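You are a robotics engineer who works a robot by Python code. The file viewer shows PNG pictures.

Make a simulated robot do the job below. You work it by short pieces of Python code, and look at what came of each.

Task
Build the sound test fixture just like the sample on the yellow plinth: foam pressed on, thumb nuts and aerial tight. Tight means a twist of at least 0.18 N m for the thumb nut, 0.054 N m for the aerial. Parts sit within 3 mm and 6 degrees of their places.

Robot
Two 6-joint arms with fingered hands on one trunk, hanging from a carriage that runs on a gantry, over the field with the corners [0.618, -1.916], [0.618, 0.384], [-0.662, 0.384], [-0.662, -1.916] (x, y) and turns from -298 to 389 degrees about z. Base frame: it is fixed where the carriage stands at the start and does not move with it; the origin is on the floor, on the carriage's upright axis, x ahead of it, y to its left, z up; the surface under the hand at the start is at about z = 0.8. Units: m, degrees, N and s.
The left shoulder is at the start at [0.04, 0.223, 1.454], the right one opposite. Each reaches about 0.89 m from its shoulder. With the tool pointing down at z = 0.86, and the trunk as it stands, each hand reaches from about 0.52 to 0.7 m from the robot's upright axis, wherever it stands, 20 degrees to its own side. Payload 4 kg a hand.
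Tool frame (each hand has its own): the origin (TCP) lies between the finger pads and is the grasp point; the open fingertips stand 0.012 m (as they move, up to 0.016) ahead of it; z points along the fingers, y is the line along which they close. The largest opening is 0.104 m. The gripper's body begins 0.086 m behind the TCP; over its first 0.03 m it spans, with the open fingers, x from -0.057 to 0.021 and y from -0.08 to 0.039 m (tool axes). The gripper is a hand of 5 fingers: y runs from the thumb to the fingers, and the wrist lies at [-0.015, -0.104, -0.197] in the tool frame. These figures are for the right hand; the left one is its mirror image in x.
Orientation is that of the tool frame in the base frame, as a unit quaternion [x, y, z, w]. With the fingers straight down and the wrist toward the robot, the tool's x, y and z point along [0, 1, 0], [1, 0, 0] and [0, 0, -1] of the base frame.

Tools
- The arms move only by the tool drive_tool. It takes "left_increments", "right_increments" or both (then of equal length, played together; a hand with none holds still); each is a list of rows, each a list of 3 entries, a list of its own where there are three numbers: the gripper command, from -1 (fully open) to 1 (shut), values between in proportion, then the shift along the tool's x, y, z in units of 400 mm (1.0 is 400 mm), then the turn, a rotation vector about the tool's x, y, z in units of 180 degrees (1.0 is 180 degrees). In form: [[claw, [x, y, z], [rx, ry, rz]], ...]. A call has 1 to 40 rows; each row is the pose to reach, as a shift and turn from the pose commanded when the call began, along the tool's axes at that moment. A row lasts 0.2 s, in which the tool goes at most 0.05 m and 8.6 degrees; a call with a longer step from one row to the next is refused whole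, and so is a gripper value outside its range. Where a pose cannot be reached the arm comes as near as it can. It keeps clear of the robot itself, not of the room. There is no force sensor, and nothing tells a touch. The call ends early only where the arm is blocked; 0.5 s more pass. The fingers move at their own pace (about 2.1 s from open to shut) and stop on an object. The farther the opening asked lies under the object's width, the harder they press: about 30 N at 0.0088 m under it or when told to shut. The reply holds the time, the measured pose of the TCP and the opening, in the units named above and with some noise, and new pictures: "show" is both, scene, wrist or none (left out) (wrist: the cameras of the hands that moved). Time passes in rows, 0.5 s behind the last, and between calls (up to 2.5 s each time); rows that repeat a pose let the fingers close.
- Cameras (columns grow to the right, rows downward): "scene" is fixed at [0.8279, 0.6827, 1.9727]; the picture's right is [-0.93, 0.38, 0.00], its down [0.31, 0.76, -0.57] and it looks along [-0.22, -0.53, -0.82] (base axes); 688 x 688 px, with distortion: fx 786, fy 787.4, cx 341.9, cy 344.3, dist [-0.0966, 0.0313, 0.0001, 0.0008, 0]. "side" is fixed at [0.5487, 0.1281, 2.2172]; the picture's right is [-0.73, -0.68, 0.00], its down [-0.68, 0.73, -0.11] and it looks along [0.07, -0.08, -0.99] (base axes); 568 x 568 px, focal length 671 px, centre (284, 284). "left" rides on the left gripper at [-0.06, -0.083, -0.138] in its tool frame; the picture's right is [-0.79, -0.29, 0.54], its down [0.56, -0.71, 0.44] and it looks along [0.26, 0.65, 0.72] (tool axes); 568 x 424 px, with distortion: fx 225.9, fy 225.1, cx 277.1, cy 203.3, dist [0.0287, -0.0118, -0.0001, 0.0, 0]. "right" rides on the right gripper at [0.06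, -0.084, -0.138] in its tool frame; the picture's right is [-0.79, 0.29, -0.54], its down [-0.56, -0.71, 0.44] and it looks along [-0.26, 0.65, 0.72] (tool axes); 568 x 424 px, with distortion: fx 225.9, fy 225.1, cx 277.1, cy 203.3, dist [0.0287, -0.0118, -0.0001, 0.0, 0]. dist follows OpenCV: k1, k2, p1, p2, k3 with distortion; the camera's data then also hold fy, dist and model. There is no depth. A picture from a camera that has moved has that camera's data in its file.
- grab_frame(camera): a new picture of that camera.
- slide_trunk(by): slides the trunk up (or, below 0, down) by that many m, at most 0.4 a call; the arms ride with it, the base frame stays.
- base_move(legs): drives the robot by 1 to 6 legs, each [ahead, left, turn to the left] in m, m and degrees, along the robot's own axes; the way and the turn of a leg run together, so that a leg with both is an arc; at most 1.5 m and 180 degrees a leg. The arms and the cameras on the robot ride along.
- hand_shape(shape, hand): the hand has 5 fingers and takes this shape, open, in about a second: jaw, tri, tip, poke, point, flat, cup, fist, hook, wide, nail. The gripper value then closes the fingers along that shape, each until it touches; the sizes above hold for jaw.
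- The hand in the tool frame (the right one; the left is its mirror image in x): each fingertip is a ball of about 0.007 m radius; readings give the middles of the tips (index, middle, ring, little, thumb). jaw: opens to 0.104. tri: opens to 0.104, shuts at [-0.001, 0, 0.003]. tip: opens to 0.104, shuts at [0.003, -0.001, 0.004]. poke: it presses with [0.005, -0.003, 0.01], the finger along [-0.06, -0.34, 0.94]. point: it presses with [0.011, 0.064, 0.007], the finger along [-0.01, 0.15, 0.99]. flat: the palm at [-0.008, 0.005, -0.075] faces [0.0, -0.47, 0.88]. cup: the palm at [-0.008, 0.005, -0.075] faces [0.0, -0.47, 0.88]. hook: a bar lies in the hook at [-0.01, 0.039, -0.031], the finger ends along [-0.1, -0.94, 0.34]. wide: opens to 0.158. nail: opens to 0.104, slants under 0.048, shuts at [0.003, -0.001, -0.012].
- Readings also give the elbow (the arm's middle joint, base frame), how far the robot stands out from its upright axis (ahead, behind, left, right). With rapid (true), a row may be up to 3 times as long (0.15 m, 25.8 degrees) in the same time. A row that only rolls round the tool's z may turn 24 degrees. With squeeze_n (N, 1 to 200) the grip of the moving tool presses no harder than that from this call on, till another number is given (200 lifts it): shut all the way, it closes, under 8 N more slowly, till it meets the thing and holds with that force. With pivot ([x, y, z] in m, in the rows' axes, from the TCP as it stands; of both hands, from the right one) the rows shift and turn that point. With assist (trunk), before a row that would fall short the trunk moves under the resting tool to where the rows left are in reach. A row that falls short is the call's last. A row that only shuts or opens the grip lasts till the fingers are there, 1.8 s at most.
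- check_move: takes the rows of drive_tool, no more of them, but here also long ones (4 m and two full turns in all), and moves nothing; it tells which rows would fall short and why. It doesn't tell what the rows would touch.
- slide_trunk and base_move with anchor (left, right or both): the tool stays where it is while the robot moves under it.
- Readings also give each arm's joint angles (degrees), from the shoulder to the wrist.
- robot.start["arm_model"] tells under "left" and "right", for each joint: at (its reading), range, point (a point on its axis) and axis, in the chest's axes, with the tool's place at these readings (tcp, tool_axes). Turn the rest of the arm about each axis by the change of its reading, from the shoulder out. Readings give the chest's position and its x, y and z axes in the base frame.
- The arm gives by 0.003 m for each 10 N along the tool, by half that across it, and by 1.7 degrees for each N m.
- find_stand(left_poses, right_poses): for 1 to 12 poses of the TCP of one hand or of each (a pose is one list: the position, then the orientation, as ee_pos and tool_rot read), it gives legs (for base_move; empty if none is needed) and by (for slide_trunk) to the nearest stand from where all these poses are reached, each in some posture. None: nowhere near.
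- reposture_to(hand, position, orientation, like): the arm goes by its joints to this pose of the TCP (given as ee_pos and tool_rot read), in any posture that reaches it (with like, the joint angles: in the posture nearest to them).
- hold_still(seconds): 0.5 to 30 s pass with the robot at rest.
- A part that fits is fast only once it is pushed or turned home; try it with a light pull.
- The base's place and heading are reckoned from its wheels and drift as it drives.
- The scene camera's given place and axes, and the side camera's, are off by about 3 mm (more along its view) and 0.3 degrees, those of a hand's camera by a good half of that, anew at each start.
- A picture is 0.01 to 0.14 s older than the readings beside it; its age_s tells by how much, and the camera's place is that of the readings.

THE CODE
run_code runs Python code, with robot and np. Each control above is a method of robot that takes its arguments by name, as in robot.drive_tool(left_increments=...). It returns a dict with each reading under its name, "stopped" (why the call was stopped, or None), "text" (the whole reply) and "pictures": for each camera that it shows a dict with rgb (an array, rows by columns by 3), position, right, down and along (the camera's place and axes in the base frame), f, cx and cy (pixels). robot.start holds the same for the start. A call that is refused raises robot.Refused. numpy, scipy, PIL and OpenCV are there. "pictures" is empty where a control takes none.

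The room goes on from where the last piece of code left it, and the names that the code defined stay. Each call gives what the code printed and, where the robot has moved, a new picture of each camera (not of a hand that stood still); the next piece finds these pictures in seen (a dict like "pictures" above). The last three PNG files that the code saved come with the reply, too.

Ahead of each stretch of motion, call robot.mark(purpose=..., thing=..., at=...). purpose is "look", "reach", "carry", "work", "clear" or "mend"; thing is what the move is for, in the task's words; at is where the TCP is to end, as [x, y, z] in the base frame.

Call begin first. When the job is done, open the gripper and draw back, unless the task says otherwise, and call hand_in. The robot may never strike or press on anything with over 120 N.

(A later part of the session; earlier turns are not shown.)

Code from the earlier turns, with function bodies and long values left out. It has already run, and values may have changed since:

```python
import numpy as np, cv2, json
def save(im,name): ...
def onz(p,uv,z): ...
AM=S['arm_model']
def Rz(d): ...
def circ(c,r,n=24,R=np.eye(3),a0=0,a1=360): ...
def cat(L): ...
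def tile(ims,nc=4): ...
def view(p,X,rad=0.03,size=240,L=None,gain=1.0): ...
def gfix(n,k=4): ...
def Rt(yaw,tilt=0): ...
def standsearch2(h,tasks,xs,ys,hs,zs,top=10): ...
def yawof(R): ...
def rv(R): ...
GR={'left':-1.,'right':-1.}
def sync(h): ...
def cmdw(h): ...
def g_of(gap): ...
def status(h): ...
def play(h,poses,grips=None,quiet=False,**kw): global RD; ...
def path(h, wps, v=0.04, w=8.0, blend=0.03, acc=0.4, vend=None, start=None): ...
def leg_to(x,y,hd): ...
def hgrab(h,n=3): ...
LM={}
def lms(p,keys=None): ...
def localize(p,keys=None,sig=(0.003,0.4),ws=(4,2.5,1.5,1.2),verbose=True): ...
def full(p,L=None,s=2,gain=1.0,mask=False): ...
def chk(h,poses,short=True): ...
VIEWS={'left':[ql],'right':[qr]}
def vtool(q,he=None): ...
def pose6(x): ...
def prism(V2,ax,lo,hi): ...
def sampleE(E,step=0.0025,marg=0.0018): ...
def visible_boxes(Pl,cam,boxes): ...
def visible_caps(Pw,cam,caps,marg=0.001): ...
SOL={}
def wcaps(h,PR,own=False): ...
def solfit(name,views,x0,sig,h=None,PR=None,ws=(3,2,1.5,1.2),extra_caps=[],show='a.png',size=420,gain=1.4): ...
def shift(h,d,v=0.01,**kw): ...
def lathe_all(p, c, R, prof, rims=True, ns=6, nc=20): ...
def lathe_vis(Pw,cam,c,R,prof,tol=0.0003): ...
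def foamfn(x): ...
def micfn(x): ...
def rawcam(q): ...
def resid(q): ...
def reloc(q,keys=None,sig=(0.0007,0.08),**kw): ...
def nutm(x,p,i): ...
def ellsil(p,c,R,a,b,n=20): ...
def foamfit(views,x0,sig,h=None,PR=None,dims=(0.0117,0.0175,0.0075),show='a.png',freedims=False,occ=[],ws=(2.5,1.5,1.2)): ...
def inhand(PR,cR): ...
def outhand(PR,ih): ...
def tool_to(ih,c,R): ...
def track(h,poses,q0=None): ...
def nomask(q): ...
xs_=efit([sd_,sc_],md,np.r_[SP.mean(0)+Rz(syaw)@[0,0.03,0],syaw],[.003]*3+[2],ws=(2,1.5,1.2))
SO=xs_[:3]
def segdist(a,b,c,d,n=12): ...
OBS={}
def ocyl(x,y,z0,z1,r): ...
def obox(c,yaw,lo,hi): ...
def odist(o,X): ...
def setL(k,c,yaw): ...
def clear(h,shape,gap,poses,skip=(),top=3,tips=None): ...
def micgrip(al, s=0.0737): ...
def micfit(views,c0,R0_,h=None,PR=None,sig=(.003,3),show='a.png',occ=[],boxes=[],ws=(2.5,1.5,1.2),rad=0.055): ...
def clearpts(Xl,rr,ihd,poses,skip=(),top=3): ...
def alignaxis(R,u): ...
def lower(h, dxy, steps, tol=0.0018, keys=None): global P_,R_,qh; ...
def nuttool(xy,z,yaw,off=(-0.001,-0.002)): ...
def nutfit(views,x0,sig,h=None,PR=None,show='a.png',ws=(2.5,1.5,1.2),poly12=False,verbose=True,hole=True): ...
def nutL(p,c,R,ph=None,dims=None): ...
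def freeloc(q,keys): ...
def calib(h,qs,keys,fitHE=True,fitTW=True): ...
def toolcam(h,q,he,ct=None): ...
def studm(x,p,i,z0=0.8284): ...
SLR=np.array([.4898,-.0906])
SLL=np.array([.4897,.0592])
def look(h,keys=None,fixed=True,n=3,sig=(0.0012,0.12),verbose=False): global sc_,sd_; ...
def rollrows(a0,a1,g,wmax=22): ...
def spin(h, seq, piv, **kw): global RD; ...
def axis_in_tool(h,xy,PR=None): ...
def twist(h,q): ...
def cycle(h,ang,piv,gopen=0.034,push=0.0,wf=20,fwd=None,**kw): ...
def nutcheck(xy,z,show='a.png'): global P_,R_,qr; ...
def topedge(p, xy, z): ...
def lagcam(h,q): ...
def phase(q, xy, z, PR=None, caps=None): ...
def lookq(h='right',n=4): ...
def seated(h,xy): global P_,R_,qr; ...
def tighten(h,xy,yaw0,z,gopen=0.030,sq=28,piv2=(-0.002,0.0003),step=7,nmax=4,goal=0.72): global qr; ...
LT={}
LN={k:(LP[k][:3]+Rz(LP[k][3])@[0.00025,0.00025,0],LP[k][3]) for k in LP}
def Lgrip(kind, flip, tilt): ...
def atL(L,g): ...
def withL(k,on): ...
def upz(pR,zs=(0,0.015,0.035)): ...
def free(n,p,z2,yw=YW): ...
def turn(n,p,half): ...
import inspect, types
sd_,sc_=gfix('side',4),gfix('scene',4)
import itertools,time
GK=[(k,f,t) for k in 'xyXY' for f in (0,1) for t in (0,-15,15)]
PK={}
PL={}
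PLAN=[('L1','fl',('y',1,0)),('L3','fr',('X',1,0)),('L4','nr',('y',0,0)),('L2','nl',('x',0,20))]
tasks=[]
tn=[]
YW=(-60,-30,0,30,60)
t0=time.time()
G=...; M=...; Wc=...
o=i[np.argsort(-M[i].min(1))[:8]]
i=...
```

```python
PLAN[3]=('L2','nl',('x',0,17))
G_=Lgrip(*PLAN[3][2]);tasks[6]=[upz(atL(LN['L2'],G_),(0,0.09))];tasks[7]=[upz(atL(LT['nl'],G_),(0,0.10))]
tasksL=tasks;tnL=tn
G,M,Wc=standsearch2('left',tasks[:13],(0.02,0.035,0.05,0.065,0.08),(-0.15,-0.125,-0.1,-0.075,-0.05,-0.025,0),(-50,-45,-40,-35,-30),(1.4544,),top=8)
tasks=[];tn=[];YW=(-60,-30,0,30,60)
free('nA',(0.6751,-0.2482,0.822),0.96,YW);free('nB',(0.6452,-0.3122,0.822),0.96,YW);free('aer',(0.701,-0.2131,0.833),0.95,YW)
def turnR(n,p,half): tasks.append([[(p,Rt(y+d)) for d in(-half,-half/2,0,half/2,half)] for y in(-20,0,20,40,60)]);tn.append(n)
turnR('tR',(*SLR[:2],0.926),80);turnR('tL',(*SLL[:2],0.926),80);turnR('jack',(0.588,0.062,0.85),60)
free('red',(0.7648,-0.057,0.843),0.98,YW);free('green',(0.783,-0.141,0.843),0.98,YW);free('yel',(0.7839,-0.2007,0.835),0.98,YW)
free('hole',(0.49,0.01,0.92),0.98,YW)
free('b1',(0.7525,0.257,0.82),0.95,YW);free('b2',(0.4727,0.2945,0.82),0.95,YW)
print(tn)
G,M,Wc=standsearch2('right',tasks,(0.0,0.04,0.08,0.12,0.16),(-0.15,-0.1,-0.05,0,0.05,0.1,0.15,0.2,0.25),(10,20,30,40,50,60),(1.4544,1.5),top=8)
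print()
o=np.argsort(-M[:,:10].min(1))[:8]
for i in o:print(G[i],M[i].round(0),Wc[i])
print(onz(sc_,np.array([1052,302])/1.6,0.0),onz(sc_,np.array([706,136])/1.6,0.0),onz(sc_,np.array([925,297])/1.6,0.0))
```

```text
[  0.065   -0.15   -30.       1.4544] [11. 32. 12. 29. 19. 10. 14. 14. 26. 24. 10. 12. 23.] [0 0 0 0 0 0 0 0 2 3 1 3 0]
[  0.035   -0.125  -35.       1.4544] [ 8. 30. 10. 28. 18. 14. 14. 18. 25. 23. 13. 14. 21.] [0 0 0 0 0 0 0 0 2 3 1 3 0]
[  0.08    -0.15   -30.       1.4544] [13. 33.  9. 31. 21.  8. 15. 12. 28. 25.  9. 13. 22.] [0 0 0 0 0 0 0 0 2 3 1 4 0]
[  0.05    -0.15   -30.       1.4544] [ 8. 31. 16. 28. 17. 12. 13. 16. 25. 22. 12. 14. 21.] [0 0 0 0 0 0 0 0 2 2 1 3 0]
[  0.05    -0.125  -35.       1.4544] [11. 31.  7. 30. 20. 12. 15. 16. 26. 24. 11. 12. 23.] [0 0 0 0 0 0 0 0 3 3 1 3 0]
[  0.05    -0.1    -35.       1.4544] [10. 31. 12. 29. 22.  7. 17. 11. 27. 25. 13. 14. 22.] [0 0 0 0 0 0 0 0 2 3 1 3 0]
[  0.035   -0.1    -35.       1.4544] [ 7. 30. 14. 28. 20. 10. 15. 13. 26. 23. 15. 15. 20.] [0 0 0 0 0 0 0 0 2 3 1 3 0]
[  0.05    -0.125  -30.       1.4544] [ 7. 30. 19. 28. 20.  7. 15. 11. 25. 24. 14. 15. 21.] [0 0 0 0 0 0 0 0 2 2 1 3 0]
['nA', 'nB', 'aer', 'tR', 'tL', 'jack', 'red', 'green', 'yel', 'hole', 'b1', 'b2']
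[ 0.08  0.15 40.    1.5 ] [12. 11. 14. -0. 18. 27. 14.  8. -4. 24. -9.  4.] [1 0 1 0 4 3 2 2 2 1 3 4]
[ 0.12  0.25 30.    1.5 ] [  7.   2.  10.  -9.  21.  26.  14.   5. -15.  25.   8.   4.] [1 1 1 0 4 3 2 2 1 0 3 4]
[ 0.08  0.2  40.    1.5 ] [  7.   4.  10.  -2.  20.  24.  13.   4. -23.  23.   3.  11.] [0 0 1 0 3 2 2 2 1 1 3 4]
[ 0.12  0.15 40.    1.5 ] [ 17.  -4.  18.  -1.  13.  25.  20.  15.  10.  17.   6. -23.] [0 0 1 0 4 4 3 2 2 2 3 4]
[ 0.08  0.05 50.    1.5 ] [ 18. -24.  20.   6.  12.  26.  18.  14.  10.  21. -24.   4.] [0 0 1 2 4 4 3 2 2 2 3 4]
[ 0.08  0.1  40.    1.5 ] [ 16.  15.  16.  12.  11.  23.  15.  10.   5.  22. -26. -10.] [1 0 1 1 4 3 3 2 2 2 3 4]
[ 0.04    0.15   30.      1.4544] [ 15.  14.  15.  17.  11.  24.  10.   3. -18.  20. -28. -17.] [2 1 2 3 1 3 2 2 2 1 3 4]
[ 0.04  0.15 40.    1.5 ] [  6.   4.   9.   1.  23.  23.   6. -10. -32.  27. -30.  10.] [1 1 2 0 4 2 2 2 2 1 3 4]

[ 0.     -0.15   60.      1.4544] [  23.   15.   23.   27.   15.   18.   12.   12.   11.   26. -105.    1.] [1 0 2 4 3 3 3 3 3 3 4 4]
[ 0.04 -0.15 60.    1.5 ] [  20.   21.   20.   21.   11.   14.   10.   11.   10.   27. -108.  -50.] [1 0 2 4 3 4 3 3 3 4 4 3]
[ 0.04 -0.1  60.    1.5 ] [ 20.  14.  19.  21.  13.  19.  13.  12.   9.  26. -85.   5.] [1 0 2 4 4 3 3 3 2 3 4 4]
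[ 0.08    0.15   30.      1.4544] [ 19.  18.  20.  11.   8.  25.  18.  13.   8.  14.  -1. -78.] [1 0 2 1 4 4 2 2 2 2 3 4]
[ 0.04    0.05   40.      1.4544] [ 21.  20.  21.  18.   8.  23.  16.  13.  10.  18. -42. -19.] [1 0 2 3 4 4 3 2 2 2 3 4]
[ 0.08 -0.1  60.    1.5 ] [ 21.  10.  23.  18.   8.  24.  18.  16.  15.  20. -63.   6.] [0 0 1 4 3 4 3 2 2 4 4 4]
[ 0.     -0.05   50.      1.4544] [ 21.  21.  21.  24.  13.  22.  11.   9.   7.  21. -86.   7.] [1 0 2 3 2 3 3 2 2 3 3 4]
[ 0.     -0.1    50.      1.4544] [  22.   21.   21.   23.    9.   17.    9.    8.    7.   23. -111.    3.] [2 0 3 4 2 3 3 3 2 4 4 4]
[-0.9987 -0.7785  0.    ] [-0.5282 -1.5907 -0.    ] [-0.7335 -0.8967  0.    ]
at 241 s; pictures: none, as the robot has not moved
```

```python
tasks=list(tasksL[:13]);tn=list(tnL[:13]);YW=(-30,0,20,40,60,80,100)
free('b1',(0.7525,0.257,0.82),0.89,YW);free('b2',(0.4727,0.2945,0.82),0.89,YW)
print(tn)
G,M,Wc=standsearch2('left',tasks,(0.02,0.035,0.05,0.065,0.08),(-0.15,-0.125,-0.1,-0.075,-0.05,-0.025,0),(-45,-40,-35,-30,-25),(1.4544,),top=8)
print(AM['left']['range'])
```

```text
['L1', 'fl', 'L3', 'fr', 'L4', 'nr', 'L2', 'nl', 'p1', 'p2', 'sR', 'sL', 'T', 'b1', 'b2']
[  0.02     0.     -45.       1.4544] [ 7. 29. 14. 28. 14.  7. 20. 10. 26. 26. 17. 19. 19. 11. 23.] [0 0 0 0 0 0 0 0 3 3 0 3 0 1 5]
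[  0.05    -0.1    -35.       1.4544] [10. 31. 12. 29. 22.  7. 17. 11. 27. 25. 13. 14. 22.  7. 22.] [0 0 0 0 0 0 0 0 2 3 1 3 0 1 6]
[  0.08    -0.15   -30.       1.4544] [13. 33.  9. 31. 21.  8. 15. 12. 28. 25.  9. 13. 22.  7. 25.] [0 0 0 0 0 0 0 0 2 3 1 4 0 2 6]
[  0.035   -0.05   -40.       1.4544] [ 9. 30. 12. 29. 18.  6. 19. 10. 27. 26. 14. 16. 21. 10. 22.] [0 0 0 0 0 0 0 0 2 3 1 3 0 1 5]
[  0.02    -0.05   -40.       1.4544] [ 6. 29. 14. 27. 22.  9. 17. 12. 26. 24. 18. 18. 19.  6. 24.] [0 0 0 0 0 0 0 0 2 3 1 3 0 1 5]
[  0.035   -0.075  -35.       1.4544] [ 6. 29. 18. 27. 23.  6. 17.  9. 26. 25. 15. 17. 19.  5. 27.] [0 0 0 0 0 0 0 0 2 2 0 3 0 1 5]
[  0.065   -0.125  -30.       1.4544] [10. 30. 16. 29. 22.  5. 17.  9. 27. 25. 12. 14. 22.  5. 24.] [0 0 0 0 0 0 0 0 2 2 1 3 0 1 5]
[  0.065   -0.125  -35.       1.4544] [13. 32.  5. 31. 17.  9. 16. 14. 27. 23. 10. 11. 23.  8. 18.] [0 0 0 0 0 0 0 0 3 4 1 3 0 1 6]
[[-66.0, 170.0], [-23.0, 147.0], [0.0, 0.0], [2.0, 144.0], [-164.0, 164.0], [-115.0, 115.0], [-172.0, 172.0]]
at 241 s; pictures: none, as the robot has not moved
```

```python
h='right';p,R=cmdw(h)
ps=path(h,[(p+[0,0,0.045],R),(p+[0.0,-0.02,0.145],Rt(-10))],v=0.035,w=8,blend=0.025)
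print(len(ps),clear(h,'tri',0.031,ps,skip=('nut1',)),chk(h,ps)[:200])
robot.mark(purpose='clear',thing='thumb nut on the microphone clamp',at=[float(a) for a in ps[-1][0]])
play(h,ps)
leg=leg_to(0.05,-0.10,-35);print(leg)
robot.mark(purpose='reach',thing='white corner pieces',at=[0.646,-0.286,1.015])
RD=robot.base_move(legs=[leg]);print(RD['text'])
sync('left');sync('right');status('left');status('right')
```

```text
9 [('stud1', 15.1, 'mid0'), ('barS', 16.9, 'idx0'), ('micS', 20.2, 'th0')] every row is in reach
right fingertips at the last pose, as now bent (base frame): [[0.592, -0.147, 1.019], [0.589, -0.164, 1.019], [0.558, -0.175, 1.079], [0.553, -0.19, 1.085], [0.546, -0.146, 1.02]
right t=243.4 pos [ 0.5701 -0.1506  1.0217] yaw -9.82 z-axis [-0.0026  0.0031 -1.    ] | meas-cmd mm [ 0.39 -2.09 -0.47] deg [0.18 0.15 0.18] gap 0.0322 stopped None
[0.0074607044537323515, -0.09983598073006714, -58.6]
time_s: 246.5
left_ee_pos: [0.6512, -0.2709, 1.0135]
left_tool_rot: [0.881, 0.473, 0.0, 0.0]
left_finger_gap: 0.0994
left_shape: tip
left_fingertips: [[-0.0114, 0.0579, 0.0033], [0.0102, -0.0041, -0.0473], [0.0261, -0.0065, -0.0553], [0.041, -0.0102, -0.0624], [0.0008, -0.0596, 0.0018]]
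left_joint angles: [20.1, -12.0, 0.0, 86.8, -12.2, -70.0, 0.7]
left_elbow: [0.2911, -0.0756, 1.1488]
right_ee_pos: [0.2079, -0.6125, 1.0206]
right_tool_rot: [0.98, 0.198, 0.0, -0.002]
right_finger_gap: 0.0322
right_shape: tri
right_fingertips: [[0.0072, 0.0224, 0.0044], [-0.0093, 0.0217, 0.0042], [-0.0256, -0.0073, -0.0551], [-0.0425, -0.0095, -0.0622], [0.0005, -0.024, 0.0035]]
right_joint angles: [-7.2, 3.8, 0.0, 119.4, -16.4, -81.4, 33.0]
right_elbow: [-0.0608, -0.3186, 1.1108]
trunk travel left (down, up): [-0.627, 0.173]
robot x, y, heading: [0.0532, -0.0984, -33.4]
stands out: [0.659, 0.094, 0.289, 0.406]
chest position: [0.0528, -0.1003, 1.4552]
chest axes: [[0.8326, -0.5539, 0.0], [0.5539, 0.8326, -0.0001], [0.0001, 0.0001, 1.0]]
left t=246.5 pos [ 0.6518 -0.2707  1.0132] yaw -33.54 z-axis [ 0.  0. -1.] | meas-cmd mm [0. 0. 0.] deg [0. 0. 0.] gap 0.0994 stopped None
right t=246.5 pos [ 0.2085 -0.6123  1.0203] yaw -67.16 z-axis [-0.0008  0.0039 -1.    ] | meas-cmd mm [0. 0. 0.] deg [0. 0. 0.] gap 0.0322 stopped None
at 246 s; pictures: scene, right, left, side
```

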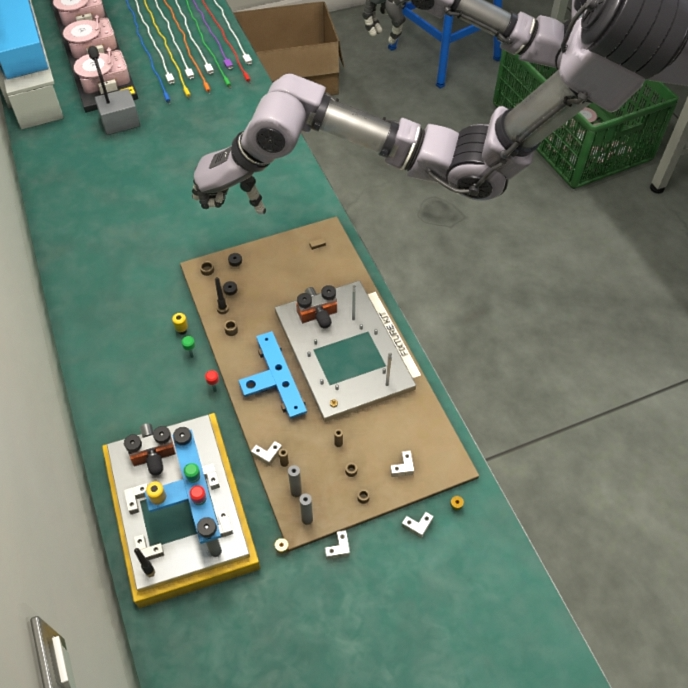

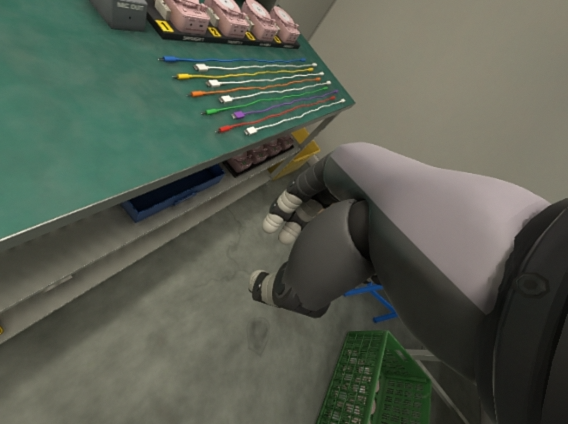

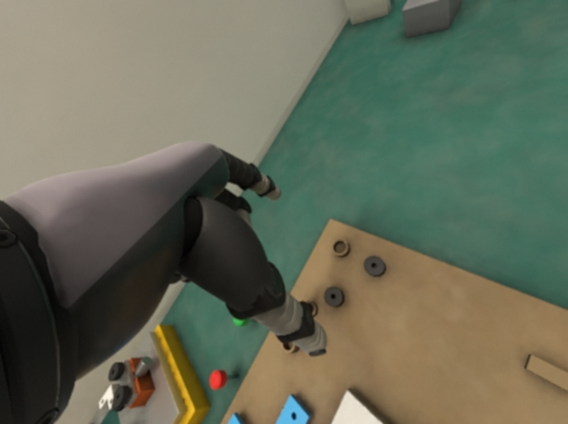

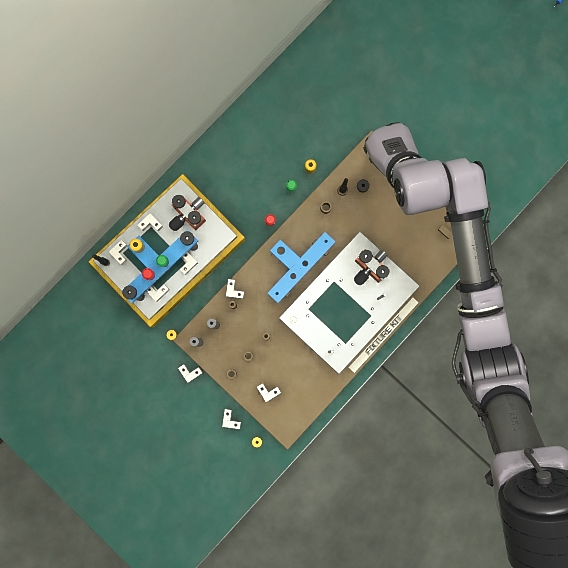

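```python
h='left'
print(len(VIEWS['left']))
p=hgrab(h,4)
q=localize(p,sig=(0.006,0.8),ws=(7,5,3,2,1.2));VIEWS[h].append(q);ql=q
sd_,sc_=gfix('side',6),gfix('scene',6)
print(resid(q))
save(full(q,lms(q),s=2,mask=True),'a.png')
print(SO,xs_)
ims=[]
for v in (sd_,sc_):
    ims.append(view(v,[0.53,-0.03,0.85],0.14,560,gain=1.3));ims.append(view(v,[0.88,0.13,0.88],0.14,560,gain=1.3))
save(tile(ims,2),'b.png')
```

```text
1
loc dpos mm [0.28 0.49 0.35] deg [ 0.166  0.078 -0.032] n 155 med 0.17
[ 0.2762  0.4865  0.3474  0.1659  0.0783 -0.0317]
[0.8832 0.1644 0.851 ] [ 0.8832  0.1644  0.851  -2.8195]
at 246 s; pictures: a.png, b.png
```

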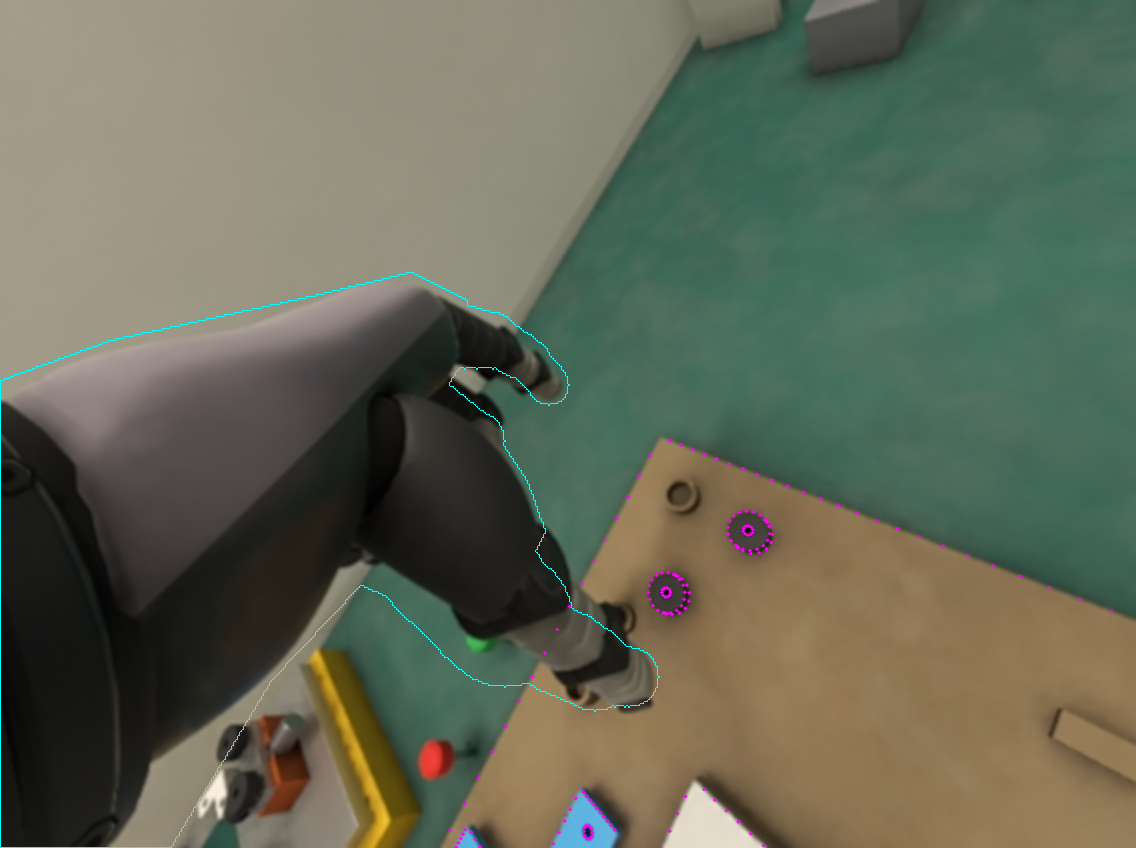

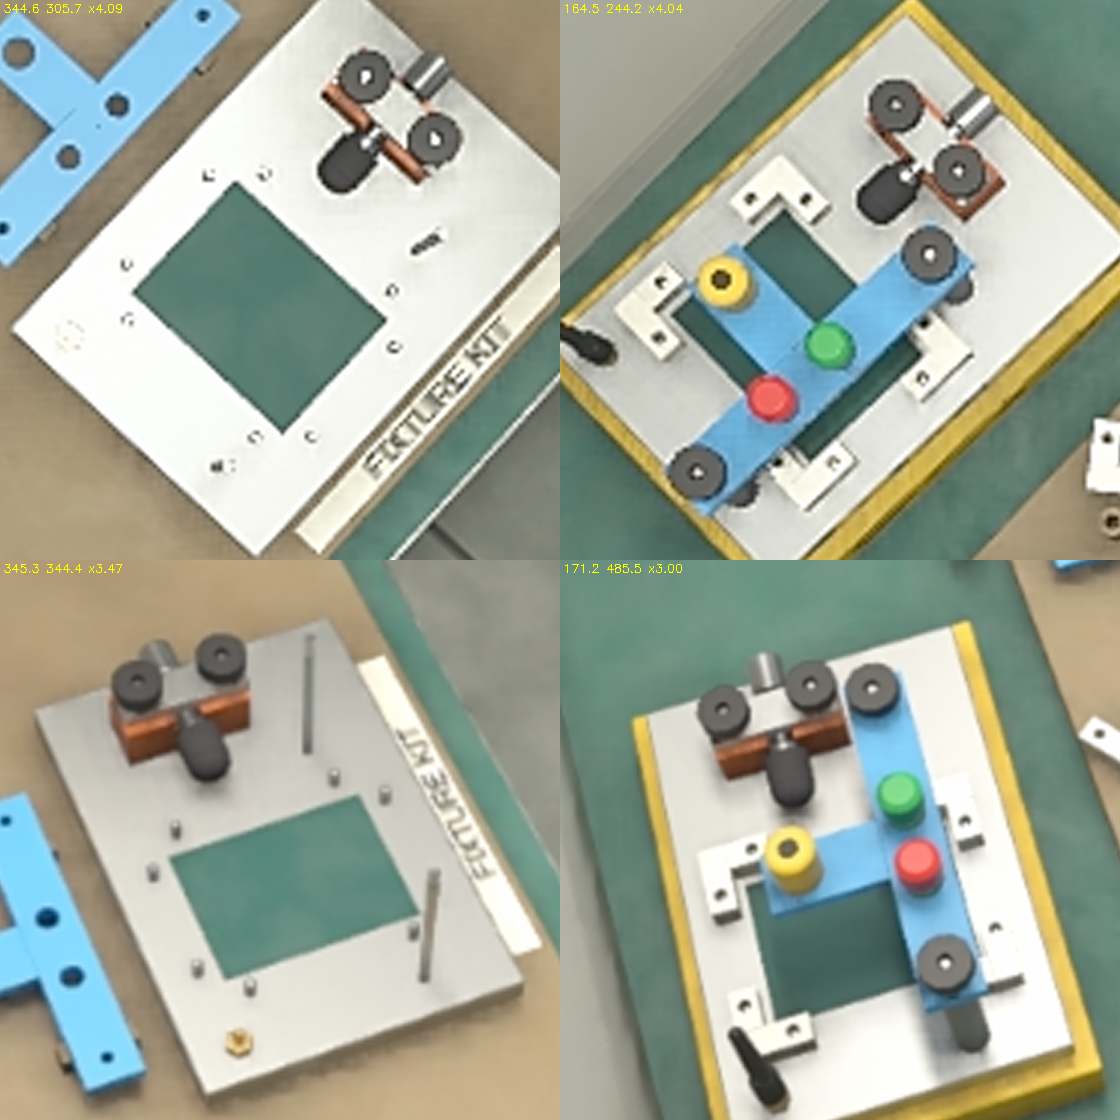

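```python
h='left';a,b,g=PLAN[0];G_=Lgrip(*g);pk=atL(LN[a],G_);print(pk[0],yawof(pk[1]))
ps=path(h,[(pk[0]+[-0.012,-0.06,0.11],Rz(-12)@pk[1]),(pk[0]+[0,0,0.05],pk[1])],v=0.045,w=8,blend=0.04)
print(len(ps),clear(h,'tip',0.03,ps+upz(pk),skip=('L1','board'),top=4),track(h,ps+upz(pk))[1].min(),chk(h,ps+upz(pk)[::-1])[:150])
n1=int(len(ps)*0.55);mid=ps[n1];print(mid[0],yawof(mid[1]))
robot.mark(purpose='reach',thing='white corner piece',at=[float(x) for x in pk[0]])
ps1=path(h,[mid],v=0.045,w=8)
play(h,ps1,list(np.linspace(-1,g_of(0.045),len(ps1)+1)[1:]),squeeze_n=14)
ql=look(h,sig=(0.003,0.4),verbose=True,n=4);print(resid(ql))
save(full(ql,lms(ql),s=2,mask=True),'a.png')
```

```text
[0.7318 0.0983 0.8257] 49.675181371274256
13 [('h_p1', 7.6, 'ring1'), ('table', 14.2, 'idx0'), ('sample', 15.7, 'idx2'), ('post1', 18.8, 'lit2')] 9.959966549295128 every row is in reach
left fingertips at the last pose, as now bent (base frame): [[0.777, 0.134, 0.824], [0.721, 0.101, 0.874], [0.707, 0.109, 0.882]
[ 0.7034 -0.0361  0.9544] 20.519786124203986
left t=248.8 pos [ 0.7018 -0.0367  0.954 ] yaw 20.62 z-axis [ 0.0005 -0.0028 -1.    ] | meas-cmd mm [-1.65 -0.59 -0.34] deg [-0.16 -0.03  0.1 ] gap 0.0481 stopped None
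loc dpos mm [ 1.09 -0.2  -0.47] deg [ 0.11  -0.004  0.082] n 395 med 0.15
[ 1.0887 -0.1974 -0.4673  0.11   -0.0038  0.0822]
at 249 s; pictures: scene, left, side, a.png
```

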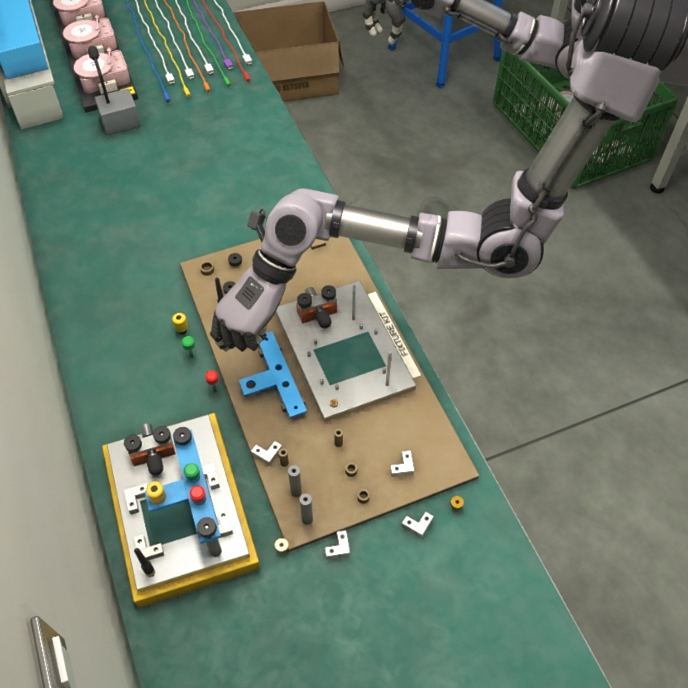

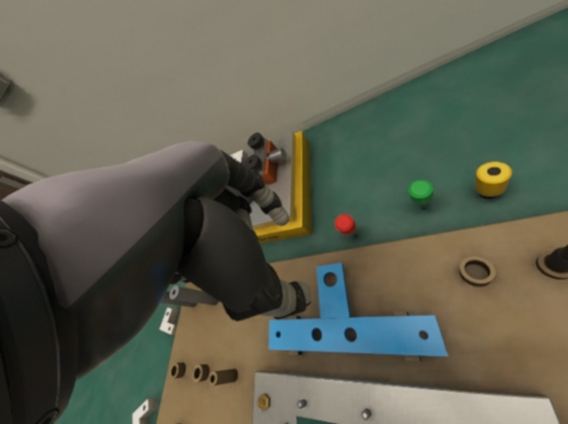

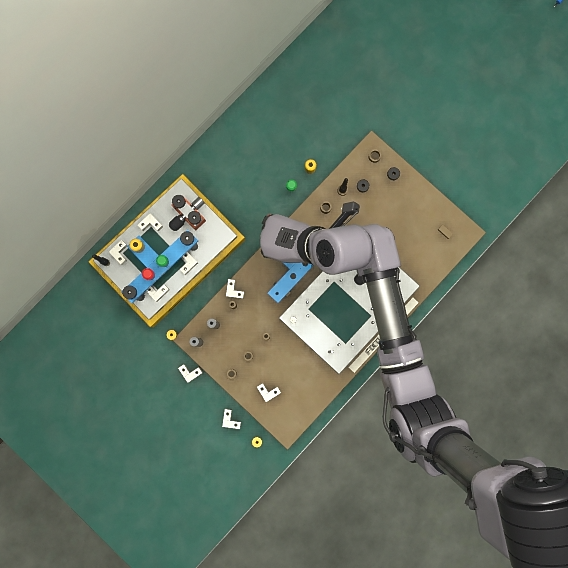

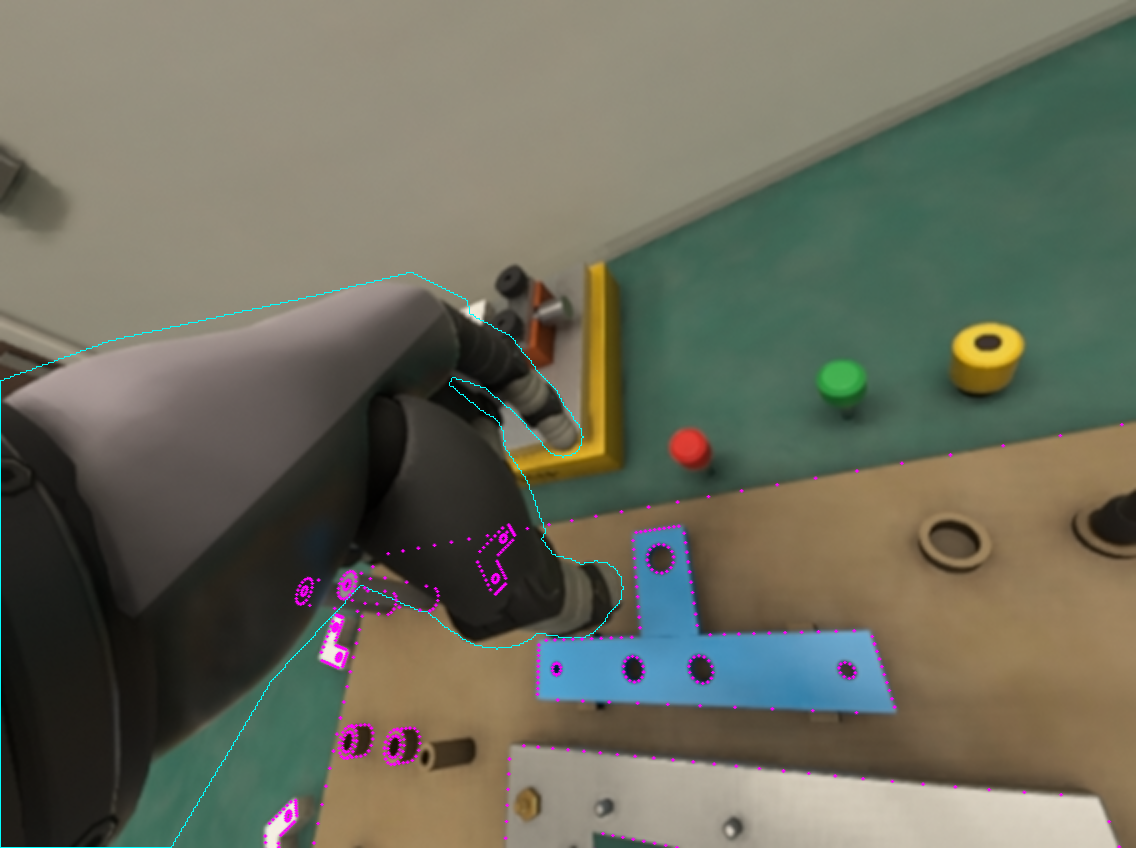

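```python
h='left'
ps=path(h,[(pk[0]+[0,-0.004,0.062],pk[1]),(pk[0]+[0,0,0.018],pk[1])],v=0.04,w=8,blend=0.025)
print(len(ps),clear(h,'tip',0.04,ps,skip=('L1','board'),top=3))
play(h,ps,list(np.r_[np.linspace(GR[h],g_of(0.025),4)[1:],[g_of(0.025)]*(len(ps)-3)]))
ql=look(h,sig=(0.003,0.4),verbose=True,n=4);print(resid(ql),RD['left_fingertips'])
P_,R_=vtool(ql);print(P_-cmdw(h)[0],rv(R_@cmdw(h)[1].T))
save(full(ql,lms(ql),s=2,mask=True),'a.png')
save(tile([view(v,LN['L1'][0]+[0,-0.015,0],0.04,420,gain=1.2) for v in (ql,sd_,sc_)],3),'b.png')
```

```text
7 [('sample', 16.2, 'idx2'), ('post1', 21.5, 'lit2'), ('h_p1', 24.5, 'ring1')]
left t=250.7 pos [0.7324 0.0971 0.8444] yaw 49.50 z-axis [-0.0012  0.0026 -1.    ] | meas-cmd mm [ 0.56 -1.24  0.73] deg [ 0.15  0.07 -0.17] gap 0.0248 stopped None
loc dpos mm [-0.75  0.57 -0.39] deg [0.059 0.161 0.129] n 160 med 0.19
[-0.7495  0.5699 -0.3947  0.0592  0.1608  0.1286] [[-0.007, 0.0181, 0.0041], [0.0102, -0.0041, -0.0473], [0.0261, -0.0065, -0.0553], [0.041, -0.0102, -0.0624], [0.0, -0.021, 0.0031]]
[ 0.0007 -0.0017  0.0007] [0.0004 0.0864 0.011 ]
at 251 s; pictures: scene, left, side, a.png, b.png
```

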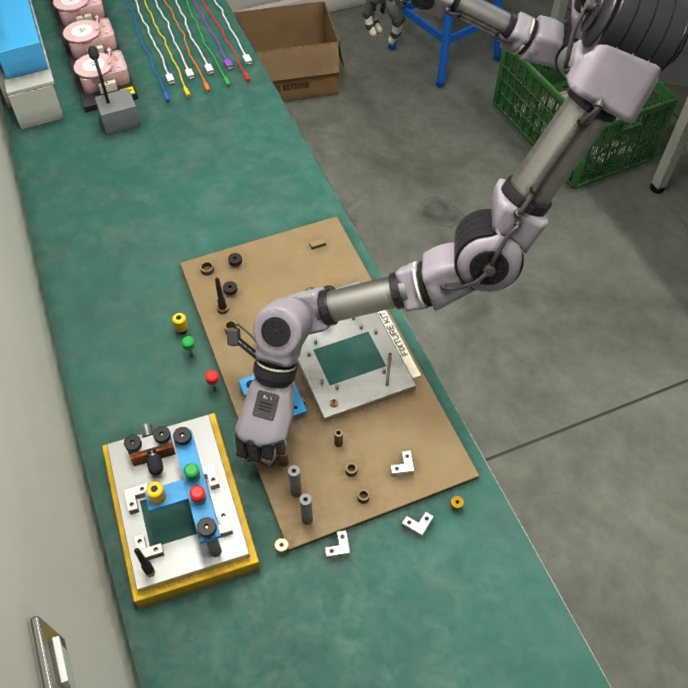

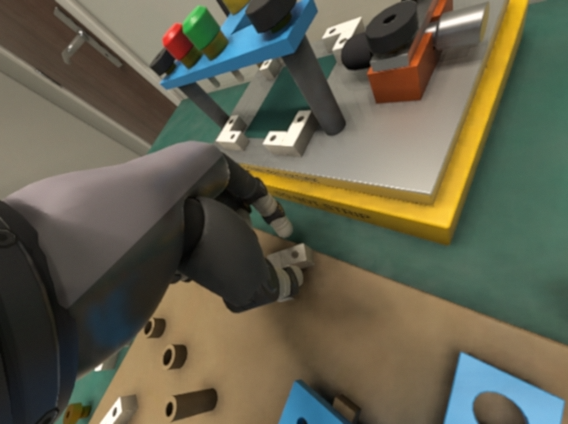

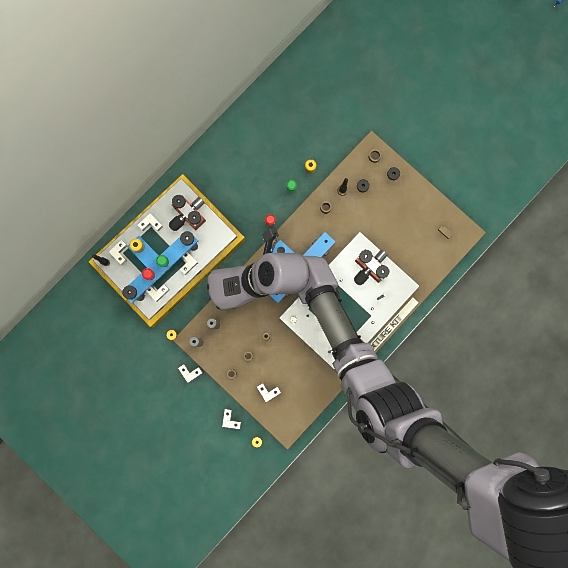

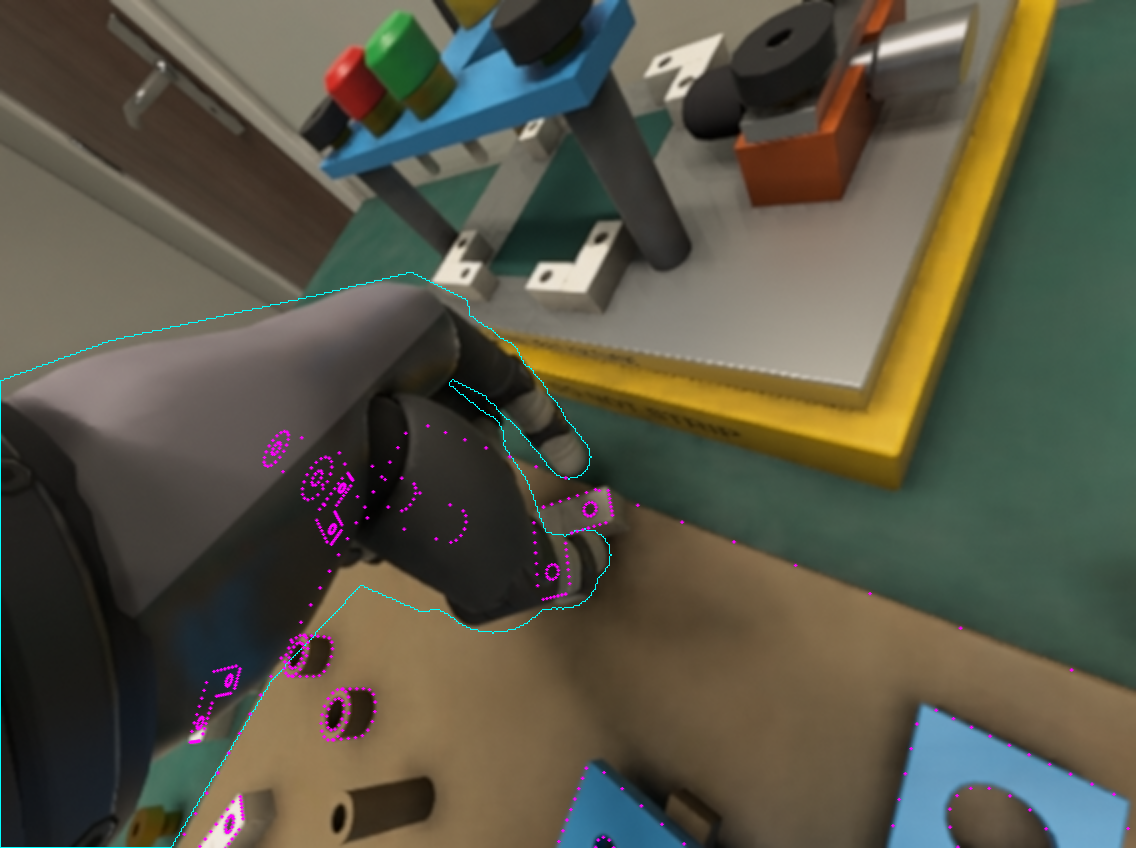

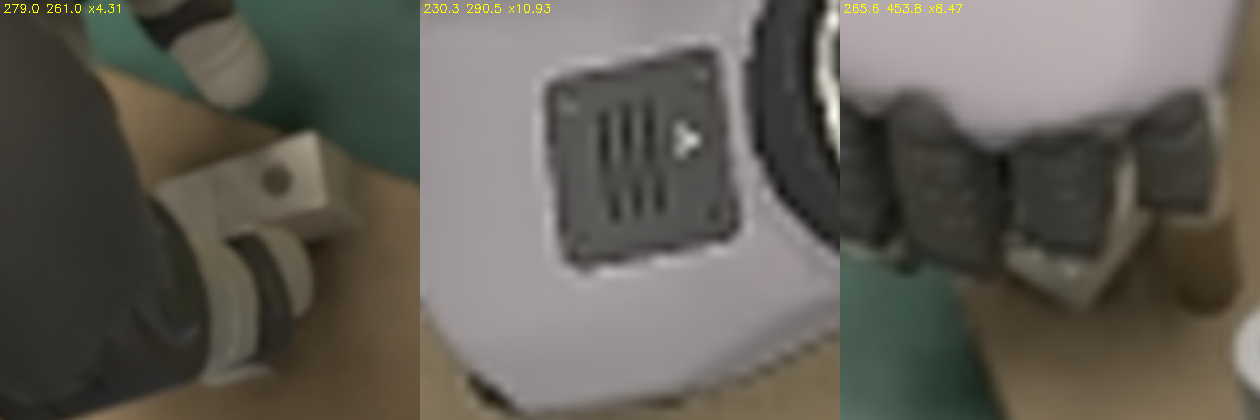

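```python
V2=[(0,0),(.036,0),(.036,.014),(.014,.014),(.014,.036),(0,.036)]
SOL['L']=dict(L=sampleE(prism(V2,2,-0.016,0),0.002,0.0016)+[circ(np.array([.027,.007,0]),.0031,14),circ(np.array([.007,.027,0]),.0031,14)],
  B=[((0,0,-.016),(.036,.014,0)),((0,0,-.016),(.014,.036,0))],rad=0.04)
print(SOL['sad']['B'][:1])
x=solfit('L',[nomask(ql)],[*LN['L1'][0],LN['L1'][1],0,0],[.002,.002,.0003,2,.01,.01],h='left',PR=(P_,R_),ws=(2,1.5,1.2),size=600)
print((x[:3]-LN['L1'][0])*1000,x[3]-LN['L1'][1])
```

```text
[((-0.034, -0.015, -0.0255), (-0.007, 0.015, 0))]
fit [   0.7249    0.1212    0.8282 -144.2281   -0.        0.0001] sd [0.0002 0.0002 0.0003 0.3636 0.01   0.01  ] ['67/83 0.21']
[ 0.023  -0.2282  0.0117] 0.13298369440022384
at 251 s; pictures: a.png
```

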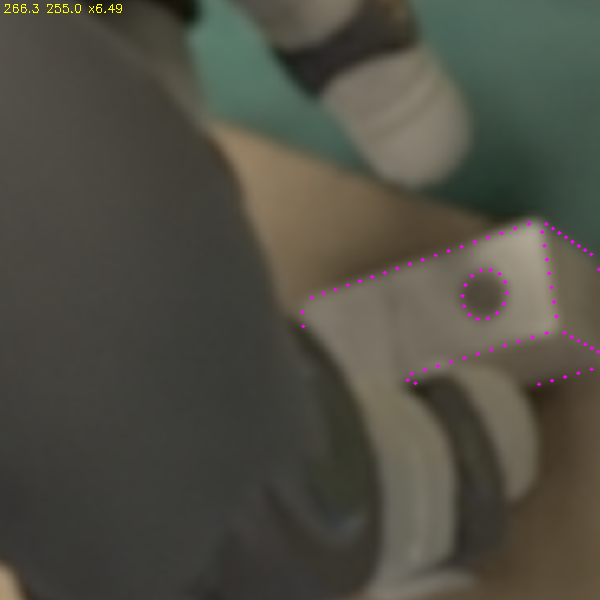

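```python
def corr(h,tgt,PR):
    # commanded pose that brings the measured tool PR to tgt
    pc,Rc=cmdw(h);return pc+(tgt[0]-PR[0]),tgt[1]@PR[1].T@Rc
def Lfit(views,c,yaw,sig,PR,rxy=(0,0),show='a.png',ws=(2,1.5,1.2),size=420):
    x=solfit('L',[nomask(v) if v.get('h') else v for v in views],[*c,yaw,*rxy],sig,h='left',PR=PR,ws=ws,show=None)
    if show:
        c_,R__=pose6(x);Pl,Tl=cat(SOL['L']['L']);ims=[]
        for p in views:
            vis=visible_boxes(Pl,R__.T@(p['position']-c_),SOL['L']['B'])&visible_caps(Pl@R__.T+c_,p['position'],wcaps('left',PR,own=p.get('h')=='left'),0.001)
            ims.append(view(p,c_+R__@[.016,.016,-.008],0.04,size,[(Pl[vis]@R__.T+c_,Tl[vis]@R__.T)],1.3))
        save(tile(ims,3),show)
    return x
h='left';Lc=(x[:3].copy(),x[3]);pk=atL(Lc,G_);pk=(pk[0]+pk[1]@[0,0.001,0],pk[1])
t=corr(h,pk,(P_,R_))
ps=path(h,[(t[0]+[0,0,0.012],t[1]),t],v=0.015,blend=0.004)
play(h,ps+[t,t],[GR[h]]*len(ps)+[1.0,1.0],squeeze_n=14)
LM.pop('L1',None)
ql=look(h,sig=(0.003,0.4),verbose=True,n=4);P_,R_=vtool(ql);print(P_-pk[0],RD['left_fingertips'])
x=Lfit([ql,sc_],*Lc,[.002,.002,.0005,5,1,1],(P_,R_),size=560)
print((x[:3]-Lc[0])*1000,x[3]-Lc[1])
```

```text
left t=253.2 pos [0.732  0.1    0.8264] yaw 49.50 z-axis [-0.0005  0.0044 -1.    ] | meas-cmd mm [ 0.11 -0.6   1.46] deg [ 0.26  0.12 -0.29] gap 0.0087 stopped None
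loc dpos mm [1.45 1.13 1.39] deg [-0.426  0.237  0.066] n 89 med 0.15
[-0.0008  0.0003  0.001 ] [[-0.0053, 0.01, 0.0042], [0.009, -0.003, -0.0555], [0.026, -0.0079, -0.0623], [0.0413, -0.0084, -0.0681], [0.0034, -0.0107, 0.0022]]
fit [   0.729     0.1247    0.8287 -154.8935    0.1088   -0.6435] sd [0.0002 0.0002 0.0004 0.4524 0.6436 0.7404] ['53/76 0.27', '13/22 0.11']
[4.1647 3.5332 0.4864] -10.665394978563569
at 253 s; pictures: scene, left, side, a.png
```

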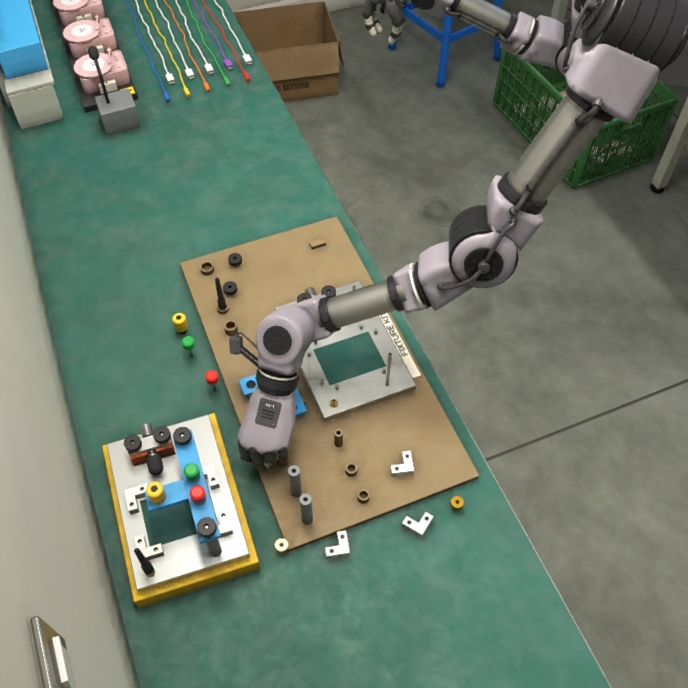

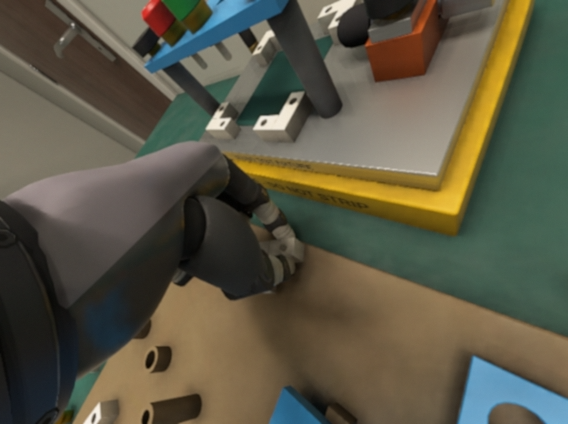

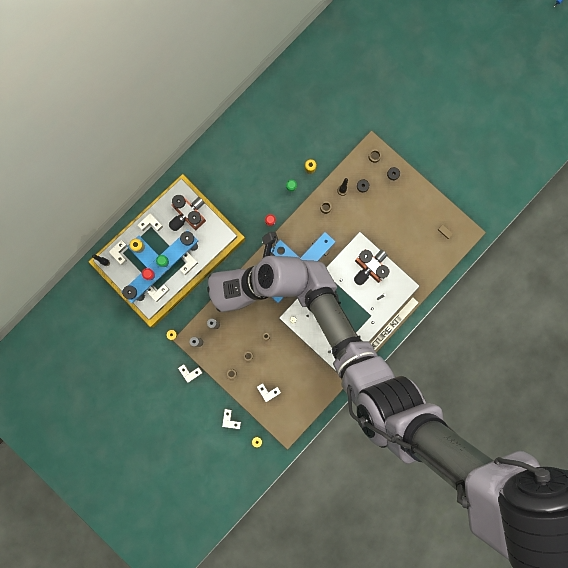

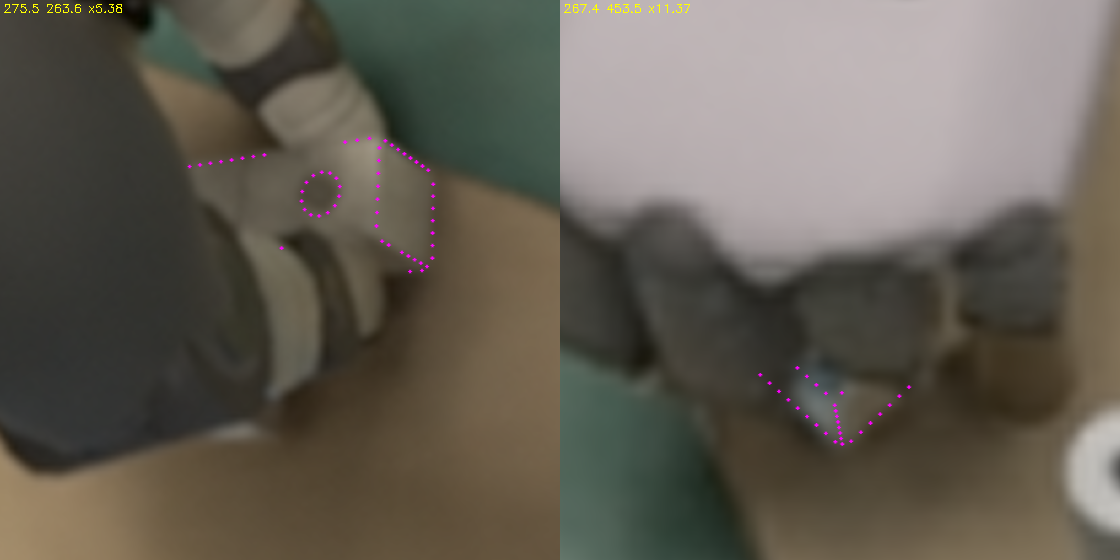

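```python
h='left';ih=inhand((P_,R_),pose6(x));ih0=ih
for k in('L1a','L1b'):OBS.pop(k,None)
LPTS=np.array([[a,b,z] for a,b in V2+[(0.018,0),(0,0.018)] for z in(0,-0.016)])
def Ltool(ih,k,dz):
    return tool_to(ih,LT[k][0]+[0,0,dz],Rz(LT[k][1]))
tg=Ltool(ih,'fl',0.018);print(tg[0],yawof(tg[1]),tg[1][:,2])
tg=(tg[0],Rt(yawof(tg[1])))
pc,Rc=cmdw(h)
ps=path(h,[(pc+[0,0,0.06],Rc),(tg[0]+[0,0,0.03],tg[1]),tg],v=0.03,w=7,blend=0.018)
tips=RD['left_fingertips']
print(len(ps),clear(h,'tip',0.01,ps,skip=('board','pin'),tips=tips),clearpts(LPTS,0,ih,ps,skip=('board',)),track(h,ps)[1].min())
print(clear(h,'tip',0.022,upz(Ltool(ih,'fl',0)),skip=('board','pin')))
robot.mark(purpose='carry',thing='white corner piece',at=[float(a) for a in Ltool(ih,'fl',0)[0]])
play(h,ps)
ql=look(h,sig=(0.003,0.4),verbose=True,n=5);P_,R_=vtool(ql);print(P_-cmdw(h)[0],RD['left_fingertips'])
c,Rm=outhand((P_,R_),ih);yl=np.degrees(np.arctan2(Rm[1,0],Rm[0,0]))
x=Lfit([ql,sc_,sd_],c,yl,[.002,.002,.001,3,2,2],(P_,R_),size=420)
print((x[:3]-c)*1000,x[3]-yl,(x[:3]-LT['fl'][0])*1000)
save(full(ql,lms(ql),s=2,mask=True),'b.png')
```

```text
[0.5915 0.0179 0.8602] 24.596466517870944 [ 0.0064 -0.0027 -1.    ]
10 [('h_p1', 17.0, 'ring1'), ('post1', 18.3, 'lit2'), ('sample', 18.9, 'idx2')] [('h_p1', 6.7), ('pin1164', 10.3), ('pin1144', 10.6)] 12.003765615456217
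[('plate', 2.9, 'idx0'), ('T1', 19.3, 'idx0'), ('table', 30.8, 'idx0')]
left t=255.7 pos [0.5928 0.0158 0.8606] yaw 24.34 z-axis [-0.0005 -0.0044 -1.    ] | meas-cmd mm [ 1.32 -2.08  0.4 ] deg [-0.25  0.03 -0.26] gap 0.0091 stopped None
loc dpos mm [-0.24 -0.21  0.92] deg [-0.072  0.006  0.027] n 245 med 0.09
[ 0.0014 -0.0024  0.0004] [[-0.0053, 0.01, 0.0042], [0.0104, -0.0029, -0.058], [0.027, -0.0044, -0.0661], [0.0432, -0.0069, -0.0713], [0.0, -0.0123, 0.0023]]
fit [  0.6036   0.0363   0.8639 175.2018   2.1233  -1.3812] sd [0.0003 0.0004 0.0006 0.7476 1.0749 0.812 ] ['34/64 0.14', '25/46 0.52', '0/0 -1.00']
[ 2.257  -3.334   1.2114] -4.643463502732658 [ 3.8132 -5.8082 19.4708]
at 256 s; pictures: scene, left, side, a.png, b.png
```

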